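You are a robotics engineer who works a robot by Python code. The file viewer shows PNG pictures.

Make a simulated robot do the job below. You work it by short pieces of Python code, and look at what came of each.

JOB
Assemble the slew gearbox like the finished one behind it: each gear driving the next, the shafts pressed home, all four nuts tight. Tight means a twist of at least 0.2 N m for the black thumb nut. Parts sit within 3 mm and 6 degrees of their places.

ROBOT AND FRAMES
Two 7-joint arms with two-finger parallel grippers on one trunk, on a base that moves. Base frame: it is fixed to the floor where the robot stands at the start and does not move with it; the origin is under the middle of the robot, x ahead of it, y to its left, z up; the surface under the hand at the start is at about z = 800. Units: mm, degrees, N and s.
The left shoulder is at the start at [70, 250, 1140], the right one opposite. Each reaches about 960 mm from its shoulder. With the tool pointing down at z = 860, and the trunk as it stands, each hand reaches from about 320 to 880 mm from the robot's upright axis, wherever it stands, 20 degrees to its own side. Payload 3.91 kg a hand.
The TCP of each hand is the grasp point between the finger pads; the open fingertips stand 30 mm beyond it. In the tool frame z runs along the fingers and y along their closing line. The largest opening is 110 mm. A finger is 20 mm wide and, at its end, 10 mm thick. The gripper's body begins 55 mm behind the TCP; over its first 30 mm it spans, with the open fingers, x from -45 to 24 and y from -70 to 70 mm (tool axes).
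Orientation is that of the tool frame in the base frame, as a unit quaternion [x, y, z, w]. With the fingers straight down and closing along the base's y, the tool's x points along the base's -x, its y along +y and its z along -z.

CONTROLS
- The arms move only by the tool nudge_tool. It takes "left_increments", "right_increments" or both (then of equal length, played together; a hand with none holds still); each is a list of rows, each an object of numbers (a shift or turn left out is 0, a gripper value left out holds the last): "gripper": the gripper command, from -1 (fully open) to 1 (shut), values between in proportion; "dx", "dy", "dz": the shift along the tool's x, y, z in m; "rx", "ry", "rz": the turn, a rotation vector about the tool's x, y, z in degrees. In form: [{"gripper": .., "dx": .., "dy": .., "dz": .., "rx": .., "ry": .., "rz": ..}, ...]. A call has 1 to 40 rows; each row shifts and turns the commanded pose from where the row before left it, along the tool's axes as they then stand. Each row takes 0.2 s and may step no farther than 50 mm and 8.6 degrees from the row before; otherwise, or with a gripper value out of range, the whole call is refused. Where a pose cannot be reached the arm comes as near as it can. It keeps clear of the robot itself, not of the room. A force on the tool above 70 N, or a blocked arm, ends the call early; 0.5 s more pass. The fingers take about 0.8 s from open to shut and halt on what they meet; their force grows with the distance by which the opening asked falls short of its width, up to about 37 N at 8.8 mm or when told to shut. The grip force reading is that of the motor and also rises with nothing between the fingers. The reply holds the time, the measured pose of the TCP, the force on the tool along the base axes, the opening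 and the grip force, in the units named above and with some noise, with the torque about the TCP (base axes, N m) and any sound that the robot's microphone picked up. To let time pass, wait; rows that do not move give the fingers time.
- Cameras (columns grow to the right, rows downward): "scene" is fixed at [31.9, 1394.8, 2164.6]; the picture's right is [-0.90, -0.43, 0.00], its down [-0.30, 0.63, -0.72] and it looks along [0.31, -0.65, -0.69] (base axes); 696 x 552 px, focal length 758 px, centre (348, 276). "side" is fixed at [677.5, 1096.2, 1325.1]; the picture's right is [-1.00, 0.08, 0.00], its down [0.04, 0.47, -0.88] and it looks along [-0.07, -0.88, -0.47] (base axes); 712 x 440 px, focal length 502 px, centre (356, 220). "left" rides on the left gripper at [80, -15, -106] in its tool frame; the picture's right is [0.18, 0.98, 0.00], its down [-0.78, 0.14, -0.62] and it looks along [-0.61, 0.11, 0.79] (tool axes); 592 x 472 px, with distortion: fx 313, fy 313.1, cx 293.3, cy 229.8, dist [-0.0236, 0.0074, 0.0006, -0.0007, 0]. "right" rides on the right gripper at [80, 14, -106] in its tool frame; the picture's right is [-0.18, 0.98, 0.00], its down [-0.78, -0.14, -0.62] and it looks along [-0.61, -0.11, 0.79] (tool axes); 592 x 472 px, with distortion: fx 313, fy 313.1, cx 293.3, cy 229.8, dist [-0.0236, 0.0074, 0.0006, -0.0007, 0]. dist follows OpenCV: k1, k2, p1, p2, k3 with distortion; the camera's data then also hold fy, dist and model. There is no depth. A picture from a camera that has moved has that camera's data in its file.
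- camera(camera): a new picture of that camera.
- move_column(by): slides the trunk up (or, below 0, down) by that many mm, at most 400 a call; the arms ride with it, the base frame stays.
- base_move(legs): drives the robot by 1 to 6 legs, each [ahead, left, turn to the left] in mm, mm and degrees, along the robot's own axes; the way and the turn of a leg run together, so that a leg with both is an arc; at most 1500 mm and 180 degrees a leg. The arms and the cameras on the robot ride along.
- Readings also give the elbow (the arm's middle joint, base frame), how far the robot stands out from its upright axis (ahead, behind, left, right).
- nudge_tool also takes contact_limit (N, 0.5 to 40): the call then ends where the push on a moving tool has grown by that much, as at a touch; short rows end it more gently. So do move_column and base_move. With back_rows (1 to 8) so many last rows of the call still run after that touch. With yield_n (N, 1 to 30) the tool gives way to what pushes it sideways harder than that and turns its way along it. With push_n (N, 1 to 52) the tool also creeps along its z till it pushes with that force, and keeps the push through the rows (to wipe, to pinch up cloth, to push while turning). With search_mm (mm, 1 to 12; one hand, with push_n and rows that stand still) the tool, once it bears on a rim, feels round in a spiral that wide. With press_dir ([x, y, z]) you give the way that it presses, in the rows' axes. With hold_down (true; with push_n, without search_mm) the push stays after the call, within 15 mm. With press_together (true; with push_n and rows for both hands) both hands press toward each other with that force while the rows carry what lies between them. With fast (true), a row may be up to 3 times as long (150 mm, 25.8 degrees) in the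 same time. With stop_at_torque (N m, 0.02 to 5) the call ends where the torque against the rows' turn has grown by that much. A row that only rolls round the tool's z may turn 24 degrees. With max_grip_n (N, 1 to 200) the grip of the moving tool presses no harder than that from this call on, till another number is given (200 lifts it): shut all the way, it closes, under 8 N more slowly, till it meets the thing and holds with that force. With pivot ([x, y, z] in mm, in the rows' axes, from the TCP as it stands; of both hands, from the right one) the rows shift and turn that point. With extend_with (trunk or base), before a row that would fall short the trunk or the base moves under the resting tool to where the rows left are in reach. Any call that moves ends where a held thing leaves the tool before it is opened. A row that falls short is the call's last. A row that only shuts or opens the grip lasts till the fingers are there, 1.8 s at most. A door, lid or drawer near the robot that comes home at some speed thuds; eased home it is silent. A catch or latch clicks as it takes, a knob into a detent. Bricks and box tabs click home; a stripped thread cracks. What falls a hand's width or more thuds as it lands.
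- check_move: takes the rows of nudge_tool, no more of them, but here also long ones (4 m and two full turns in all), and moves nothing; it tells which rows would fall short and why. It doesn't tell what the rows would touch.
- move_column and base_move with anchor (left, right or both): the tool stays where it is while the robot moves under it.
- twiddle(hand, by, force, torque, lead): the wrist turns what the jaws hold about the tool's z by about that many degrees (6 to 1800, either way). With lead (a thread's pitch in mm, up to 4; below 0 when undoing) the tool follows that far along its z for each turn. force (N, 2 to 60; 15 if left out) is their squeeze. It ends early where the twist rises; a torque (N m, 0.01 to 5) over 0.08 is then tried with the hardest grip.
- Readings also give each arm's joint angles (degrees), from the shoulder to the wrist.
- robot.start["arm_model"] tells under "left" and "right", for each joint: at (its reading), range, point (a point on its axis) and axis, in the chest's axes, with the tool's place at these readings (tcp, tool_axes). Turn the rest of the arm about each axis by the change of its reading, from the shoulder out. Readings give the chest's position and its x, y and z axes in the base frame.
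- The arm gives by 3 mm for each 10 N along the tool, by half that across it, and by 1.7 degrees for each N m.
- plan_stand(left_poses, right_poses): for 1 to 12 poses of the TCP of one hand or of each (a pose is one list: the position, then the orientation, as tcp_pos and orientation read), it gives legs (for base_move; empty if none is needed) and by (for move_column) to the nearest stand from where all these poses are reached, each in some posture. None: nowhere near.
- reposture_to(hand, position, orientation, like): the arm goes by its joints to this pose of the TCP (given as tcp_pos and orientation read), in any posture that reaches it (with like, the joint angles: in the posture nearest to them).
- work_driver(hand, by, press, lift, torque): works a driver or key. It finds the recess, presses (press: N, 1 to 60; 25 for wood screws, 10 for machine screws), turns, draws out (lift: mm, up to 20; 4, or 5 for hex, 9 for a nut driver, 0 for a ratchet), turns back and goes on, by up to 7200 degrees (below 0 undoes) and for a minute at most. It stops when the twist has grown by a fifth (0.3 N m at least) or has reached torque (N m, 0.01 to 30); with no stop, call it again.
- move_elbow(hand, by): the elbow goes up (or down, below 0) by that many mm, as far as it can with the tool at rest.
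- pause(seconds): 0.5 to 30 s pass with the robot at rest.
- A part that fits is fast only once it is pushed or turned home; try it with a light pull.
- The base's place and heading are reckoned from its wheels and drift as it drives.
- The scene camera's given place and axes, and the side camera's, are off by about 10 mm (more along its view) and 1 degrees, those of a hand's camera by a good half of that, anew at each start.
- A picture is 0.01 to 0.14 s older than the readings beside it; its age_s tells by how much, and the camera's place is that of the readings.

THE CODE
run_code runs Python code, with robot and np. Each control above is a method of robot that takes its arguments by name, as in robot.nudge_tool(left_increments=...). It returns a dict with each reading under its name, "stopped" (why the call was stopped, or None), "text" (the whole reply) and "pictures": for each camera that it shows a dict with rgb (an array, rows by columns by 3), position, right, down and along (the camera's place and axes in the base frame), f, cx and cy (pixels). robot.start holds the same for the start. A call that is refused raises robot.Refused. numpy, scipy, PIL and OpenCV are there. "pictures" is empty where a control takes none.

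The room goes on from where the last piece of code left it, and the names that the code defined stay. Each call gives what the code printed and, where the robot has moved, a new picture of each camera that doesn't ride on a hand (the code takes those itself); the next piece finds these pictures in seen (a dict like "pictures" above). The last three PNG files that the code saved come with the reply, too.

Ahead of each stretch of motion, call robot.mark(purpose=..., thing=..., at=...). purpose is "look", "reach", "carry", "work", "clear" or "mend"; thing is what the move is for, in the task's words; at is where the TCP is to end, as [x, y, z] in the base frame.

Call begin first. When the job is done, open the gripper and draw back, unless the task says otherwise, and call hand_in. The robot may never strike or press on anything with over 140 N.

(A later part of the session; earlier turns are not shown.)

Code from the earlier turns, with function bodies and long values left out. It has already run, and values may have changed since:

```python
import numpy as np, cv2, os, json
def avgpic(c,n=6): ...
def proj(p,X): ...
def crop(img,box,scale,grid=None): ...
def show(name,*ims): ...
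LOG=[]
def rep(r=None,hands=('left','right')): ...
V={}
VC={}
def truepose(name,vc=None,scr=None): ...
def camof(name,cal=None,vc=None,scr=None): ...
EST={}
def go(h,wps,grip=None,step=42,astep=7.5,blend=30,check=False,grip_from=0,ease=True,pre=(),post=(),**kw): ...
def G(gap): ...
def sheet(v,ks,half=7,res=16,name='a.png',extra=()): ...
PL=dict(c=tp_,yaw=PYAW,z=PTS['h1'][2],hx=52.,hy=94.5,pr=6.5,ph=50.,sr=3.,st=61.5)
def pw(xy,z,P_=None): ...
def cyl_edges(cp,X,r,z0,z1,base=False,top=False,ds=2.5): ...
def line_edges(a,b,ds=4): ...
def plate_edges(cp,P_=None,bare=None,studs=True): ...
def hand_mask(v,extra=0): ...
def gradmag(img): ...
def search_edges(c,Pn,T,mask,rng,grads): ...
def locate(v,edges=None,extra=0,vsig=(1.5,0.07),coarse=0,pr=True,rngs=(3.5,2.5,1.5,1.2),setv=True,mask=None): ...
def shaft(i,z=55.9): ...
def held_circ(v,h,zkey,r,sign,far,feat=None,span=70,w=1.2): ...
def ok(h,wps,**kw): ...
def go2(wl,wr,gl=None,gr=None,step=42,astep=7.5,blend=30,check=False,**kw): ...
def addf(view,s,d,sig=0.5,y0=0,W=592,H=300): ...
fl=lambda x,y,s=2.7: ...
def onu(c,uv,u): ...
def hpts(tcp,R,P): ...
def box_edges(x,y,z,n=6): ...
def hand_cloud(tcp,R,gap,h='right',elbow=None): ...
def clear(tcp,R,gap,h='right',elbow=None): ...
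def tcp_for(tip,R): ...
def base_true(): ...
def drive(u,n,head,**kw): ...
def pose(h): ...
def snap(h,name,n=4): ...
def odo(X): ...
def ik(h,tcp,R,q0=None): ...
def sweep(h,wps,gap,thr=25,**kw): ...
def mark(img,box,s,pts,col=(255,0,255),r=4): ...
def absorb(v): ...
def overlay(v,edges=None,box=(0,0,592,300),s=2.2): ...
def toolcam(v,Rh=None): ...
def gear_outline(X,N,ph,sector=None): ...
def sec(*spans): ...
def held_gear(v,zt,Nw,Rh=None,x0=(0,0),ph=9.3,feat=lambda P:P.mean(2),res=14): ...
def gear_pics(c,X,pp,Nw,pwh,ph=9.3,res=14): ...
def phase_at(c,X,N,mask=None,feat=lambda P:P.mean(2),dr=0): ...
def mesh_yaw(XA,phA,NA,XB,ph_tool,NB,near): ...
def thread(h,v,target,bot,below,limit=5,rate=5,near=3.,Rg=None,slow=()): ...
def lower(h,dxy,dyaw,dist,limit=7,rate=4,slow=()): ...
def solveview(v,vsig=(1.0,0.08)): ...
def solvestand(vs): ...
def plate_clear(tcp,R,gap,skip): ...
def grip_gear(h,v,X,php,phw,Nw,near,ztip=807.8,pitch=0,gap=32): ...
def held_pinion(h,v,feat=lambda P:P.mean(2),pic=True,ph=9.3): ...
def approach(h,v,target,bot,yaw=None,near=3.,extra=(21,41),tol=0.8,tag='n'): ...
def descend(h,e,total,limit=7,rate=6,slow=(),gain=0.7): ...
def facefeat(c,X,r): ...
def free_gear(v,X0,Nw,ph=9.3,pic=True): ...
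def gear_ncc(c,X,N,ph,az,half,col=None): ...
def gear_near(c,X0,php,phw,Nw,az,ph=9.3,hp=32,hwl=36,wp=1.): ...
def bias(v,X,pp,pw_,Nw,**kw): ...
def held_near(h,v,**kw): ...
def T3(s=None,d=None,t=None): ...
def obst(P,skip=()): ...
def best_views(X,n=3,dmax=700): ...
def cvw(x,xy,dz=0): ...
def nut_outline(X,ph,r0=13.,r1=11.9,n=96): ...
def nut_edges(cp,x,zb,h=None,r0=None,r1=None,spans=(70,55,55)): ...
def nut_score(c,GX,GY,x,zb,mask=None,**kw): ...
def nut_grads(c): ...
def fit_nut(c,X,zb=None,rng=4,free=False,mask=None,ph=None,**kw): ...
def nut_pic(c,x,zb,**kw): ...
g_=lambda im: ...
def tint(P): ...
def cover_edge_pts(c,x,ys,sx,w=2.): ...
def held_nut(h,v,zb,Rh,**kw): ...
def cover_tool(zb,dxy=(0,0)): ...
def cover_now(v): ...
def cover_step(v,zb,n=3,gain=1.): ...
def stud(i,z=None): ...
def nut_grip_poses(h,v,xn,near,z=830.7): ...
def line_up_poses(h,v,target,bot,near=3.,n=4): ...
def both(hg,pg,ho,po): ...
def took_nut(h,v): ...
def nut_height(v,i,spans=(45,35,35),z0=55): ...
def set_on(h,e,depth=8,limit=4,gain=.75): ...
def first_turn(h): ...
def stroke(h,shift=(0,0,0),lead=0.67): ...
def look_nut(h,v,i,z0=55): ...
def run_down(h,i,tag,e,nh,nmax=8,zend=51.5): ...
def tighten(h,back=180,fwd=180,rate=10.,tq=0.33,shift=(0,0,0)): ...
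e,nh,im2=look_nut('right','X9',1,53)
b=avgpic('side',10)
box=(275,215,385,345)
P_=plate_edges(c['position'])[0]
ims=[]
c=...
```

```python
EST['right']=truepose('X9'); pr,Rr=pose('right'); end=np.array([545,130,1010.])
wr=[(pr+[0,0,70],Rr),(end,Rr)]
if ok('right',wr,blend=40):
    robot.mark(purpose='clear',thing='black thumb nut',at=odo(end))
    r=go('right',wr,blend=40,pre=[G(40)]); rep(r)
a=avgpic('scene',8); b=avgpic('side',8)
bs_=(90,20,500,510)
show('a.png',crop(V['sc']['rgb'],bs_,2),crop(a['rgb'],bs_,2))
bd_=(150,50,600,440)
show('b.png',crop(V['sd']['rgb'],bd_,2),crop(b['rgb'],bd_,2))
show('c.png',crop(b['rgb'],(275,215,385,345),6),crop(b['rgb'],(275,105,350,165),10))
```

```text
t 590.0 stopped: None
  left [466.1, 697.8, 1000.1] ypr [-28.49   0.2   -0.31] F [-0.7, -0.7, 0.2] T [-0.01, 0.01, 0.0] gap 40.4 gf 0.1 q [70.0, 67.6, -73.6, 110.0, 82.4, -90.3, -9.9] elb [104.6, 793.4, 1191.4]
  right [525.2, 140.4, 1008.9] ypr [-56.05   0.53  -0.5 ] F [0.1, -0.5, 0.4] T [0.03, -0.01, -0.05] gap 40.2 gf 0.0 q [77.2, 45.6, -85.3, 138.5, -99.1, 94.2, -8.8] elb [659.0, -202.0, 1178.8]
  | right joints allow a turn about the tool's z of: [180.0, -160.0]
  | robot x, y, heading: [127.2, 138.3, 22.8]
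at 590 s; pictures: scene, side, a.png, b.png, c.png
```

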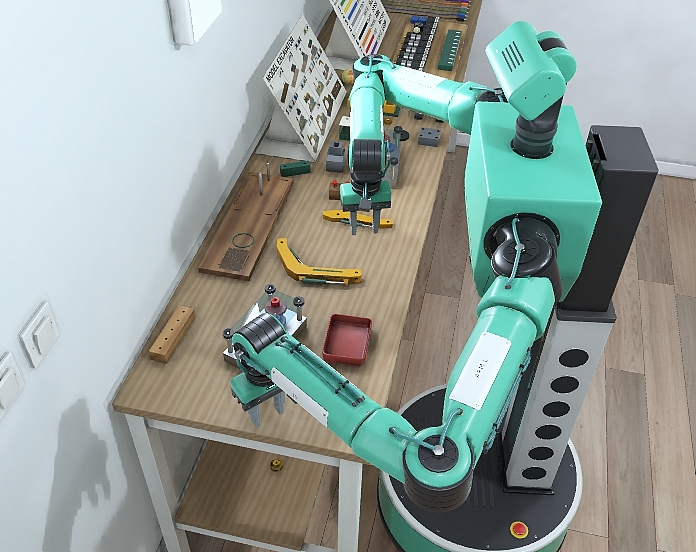

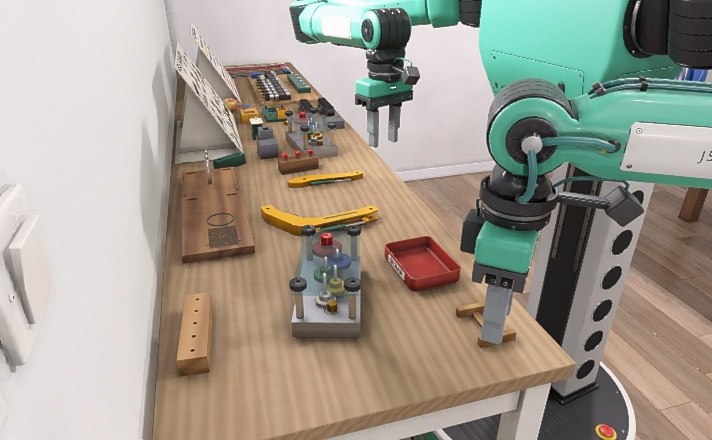

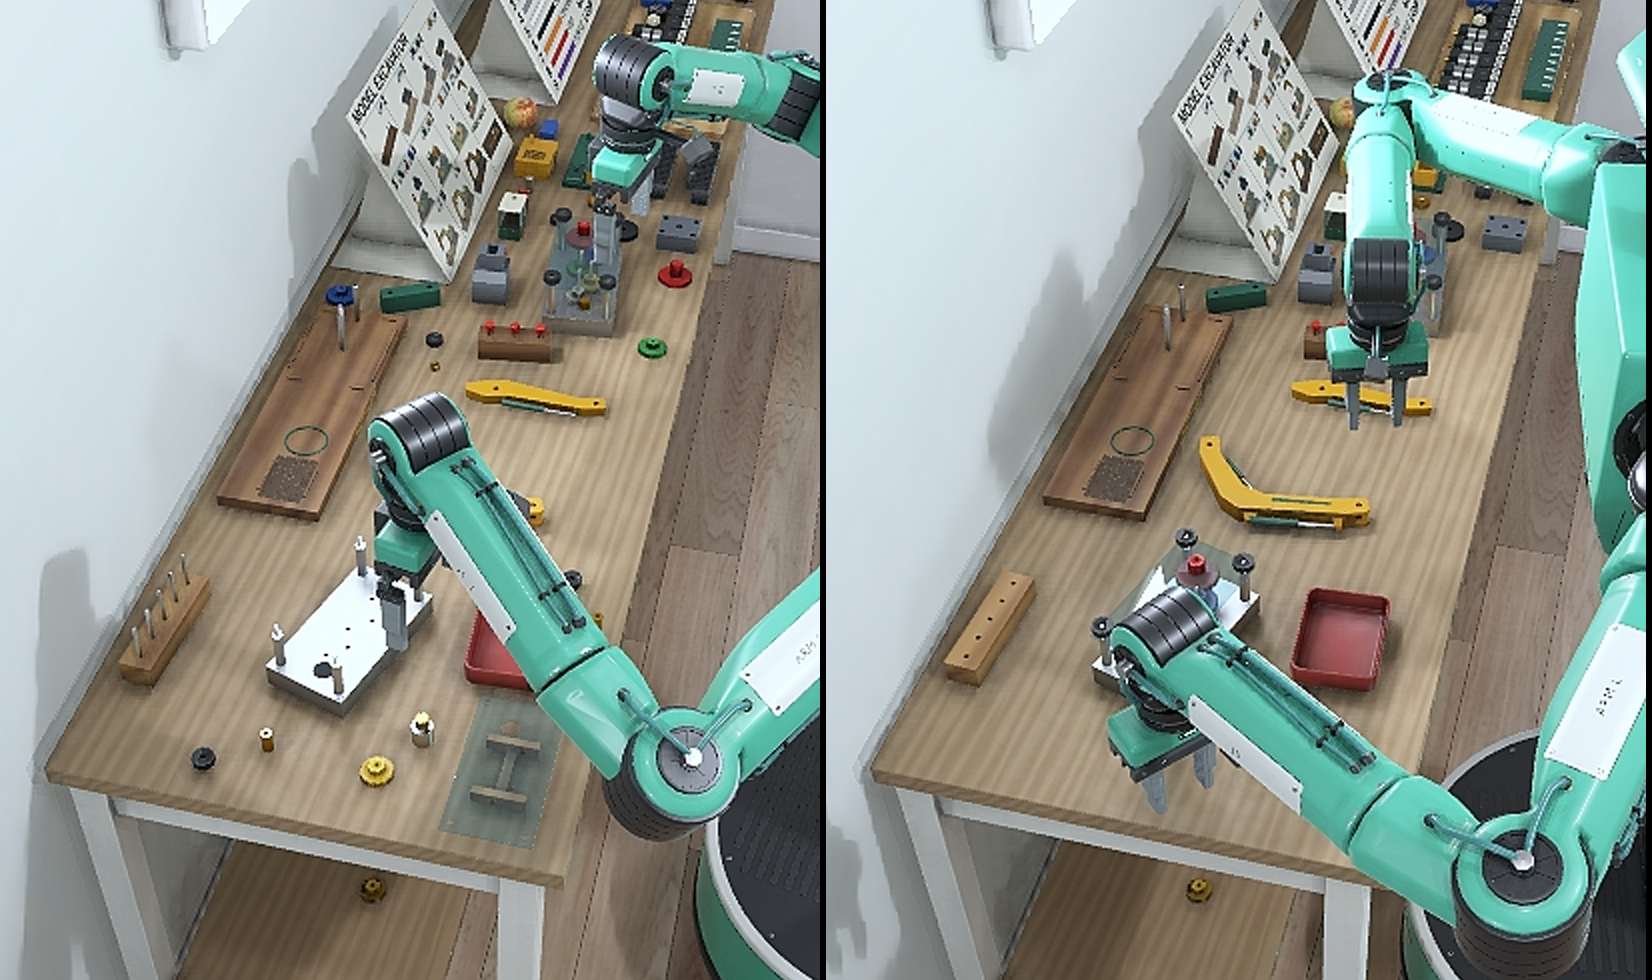

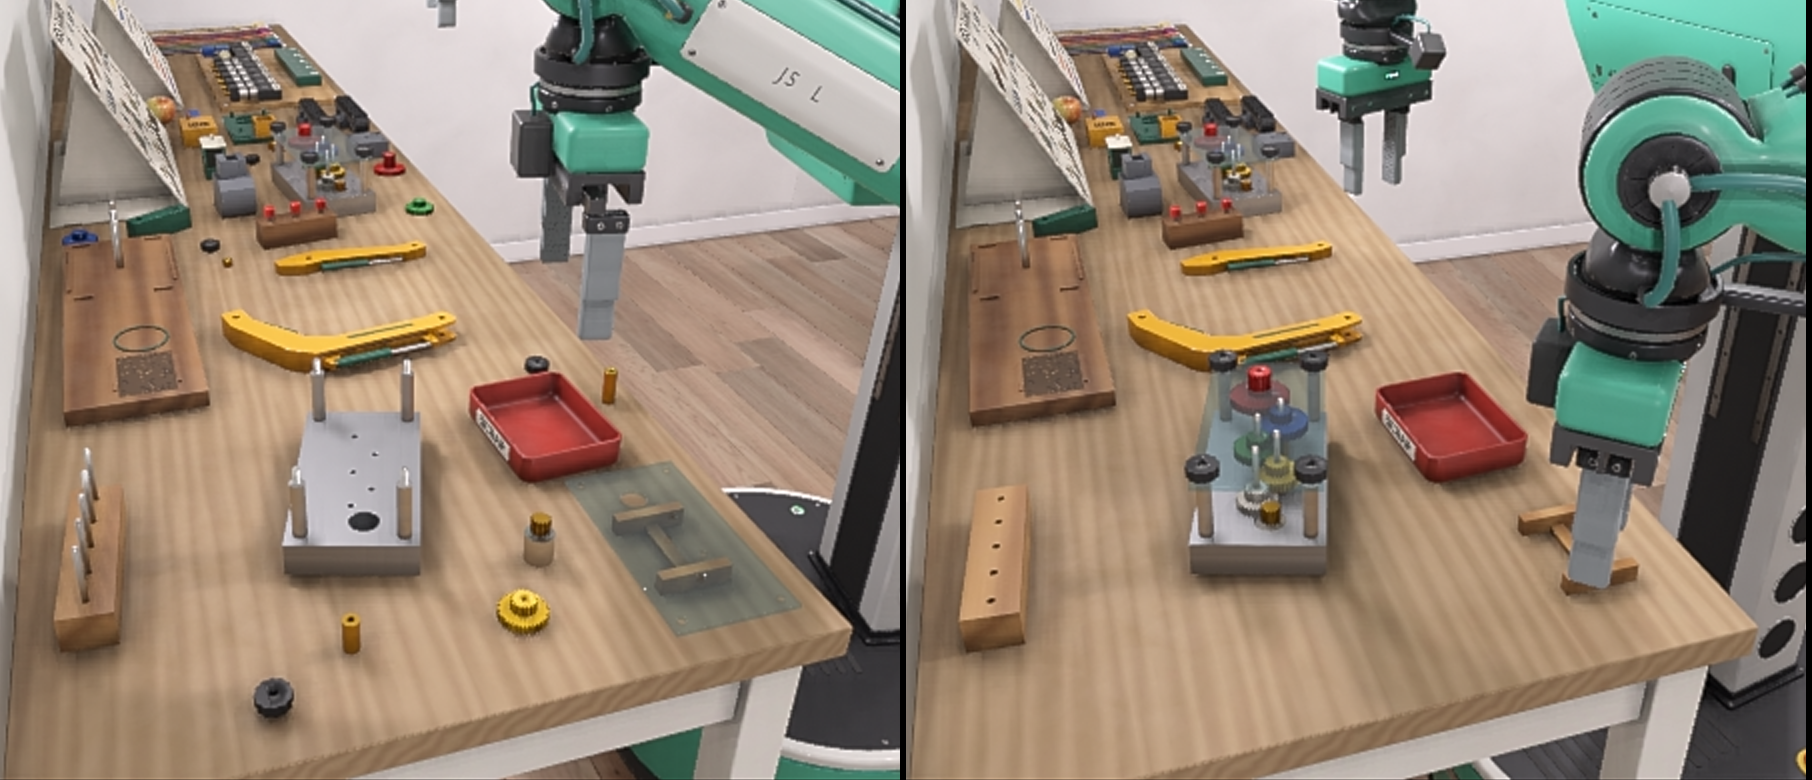

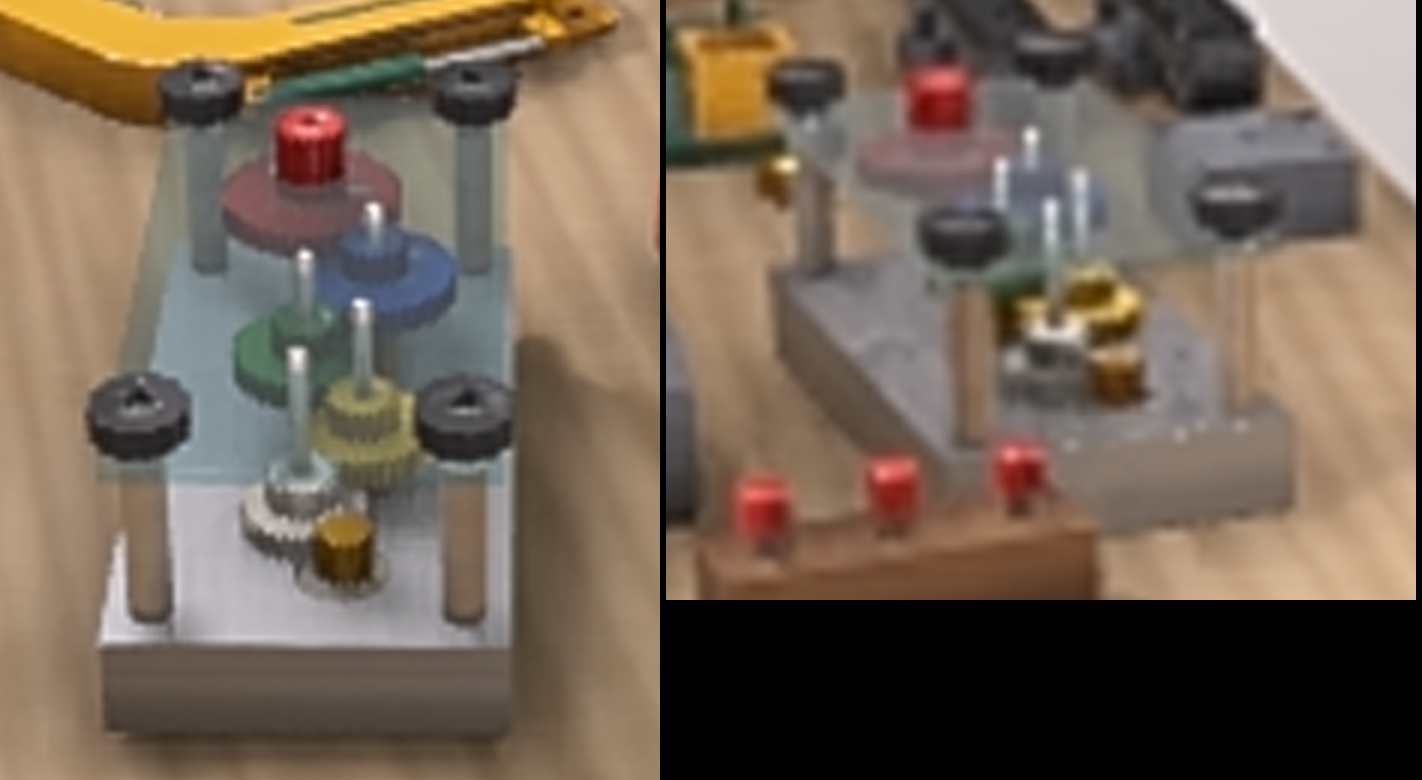

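```python
import re
for r_ in LOG:
    L=[l for l in r_['text'].split('\n') if re.search('sound|heard|snap|click|thud|crack|bump|blocked|left the',l)]
    if L: print(r_.get('t'),L)
print(max(max(np.linalg.norm(r_[h+'_force']) for h in ('left','right')) for r_ in LOG if 'left_force' in r_))
```

```text
33.5 ['heard: snap']
44.6 ['heard: snap']
55.4 ['heard: snap']
66.5 ['heard: snap']
77.4 ['heard: snap']
9.590620417887468
at 590 s; pictures: none, as the robot has not moved
```

Request:
hand_in()

```text
Handed in.
```

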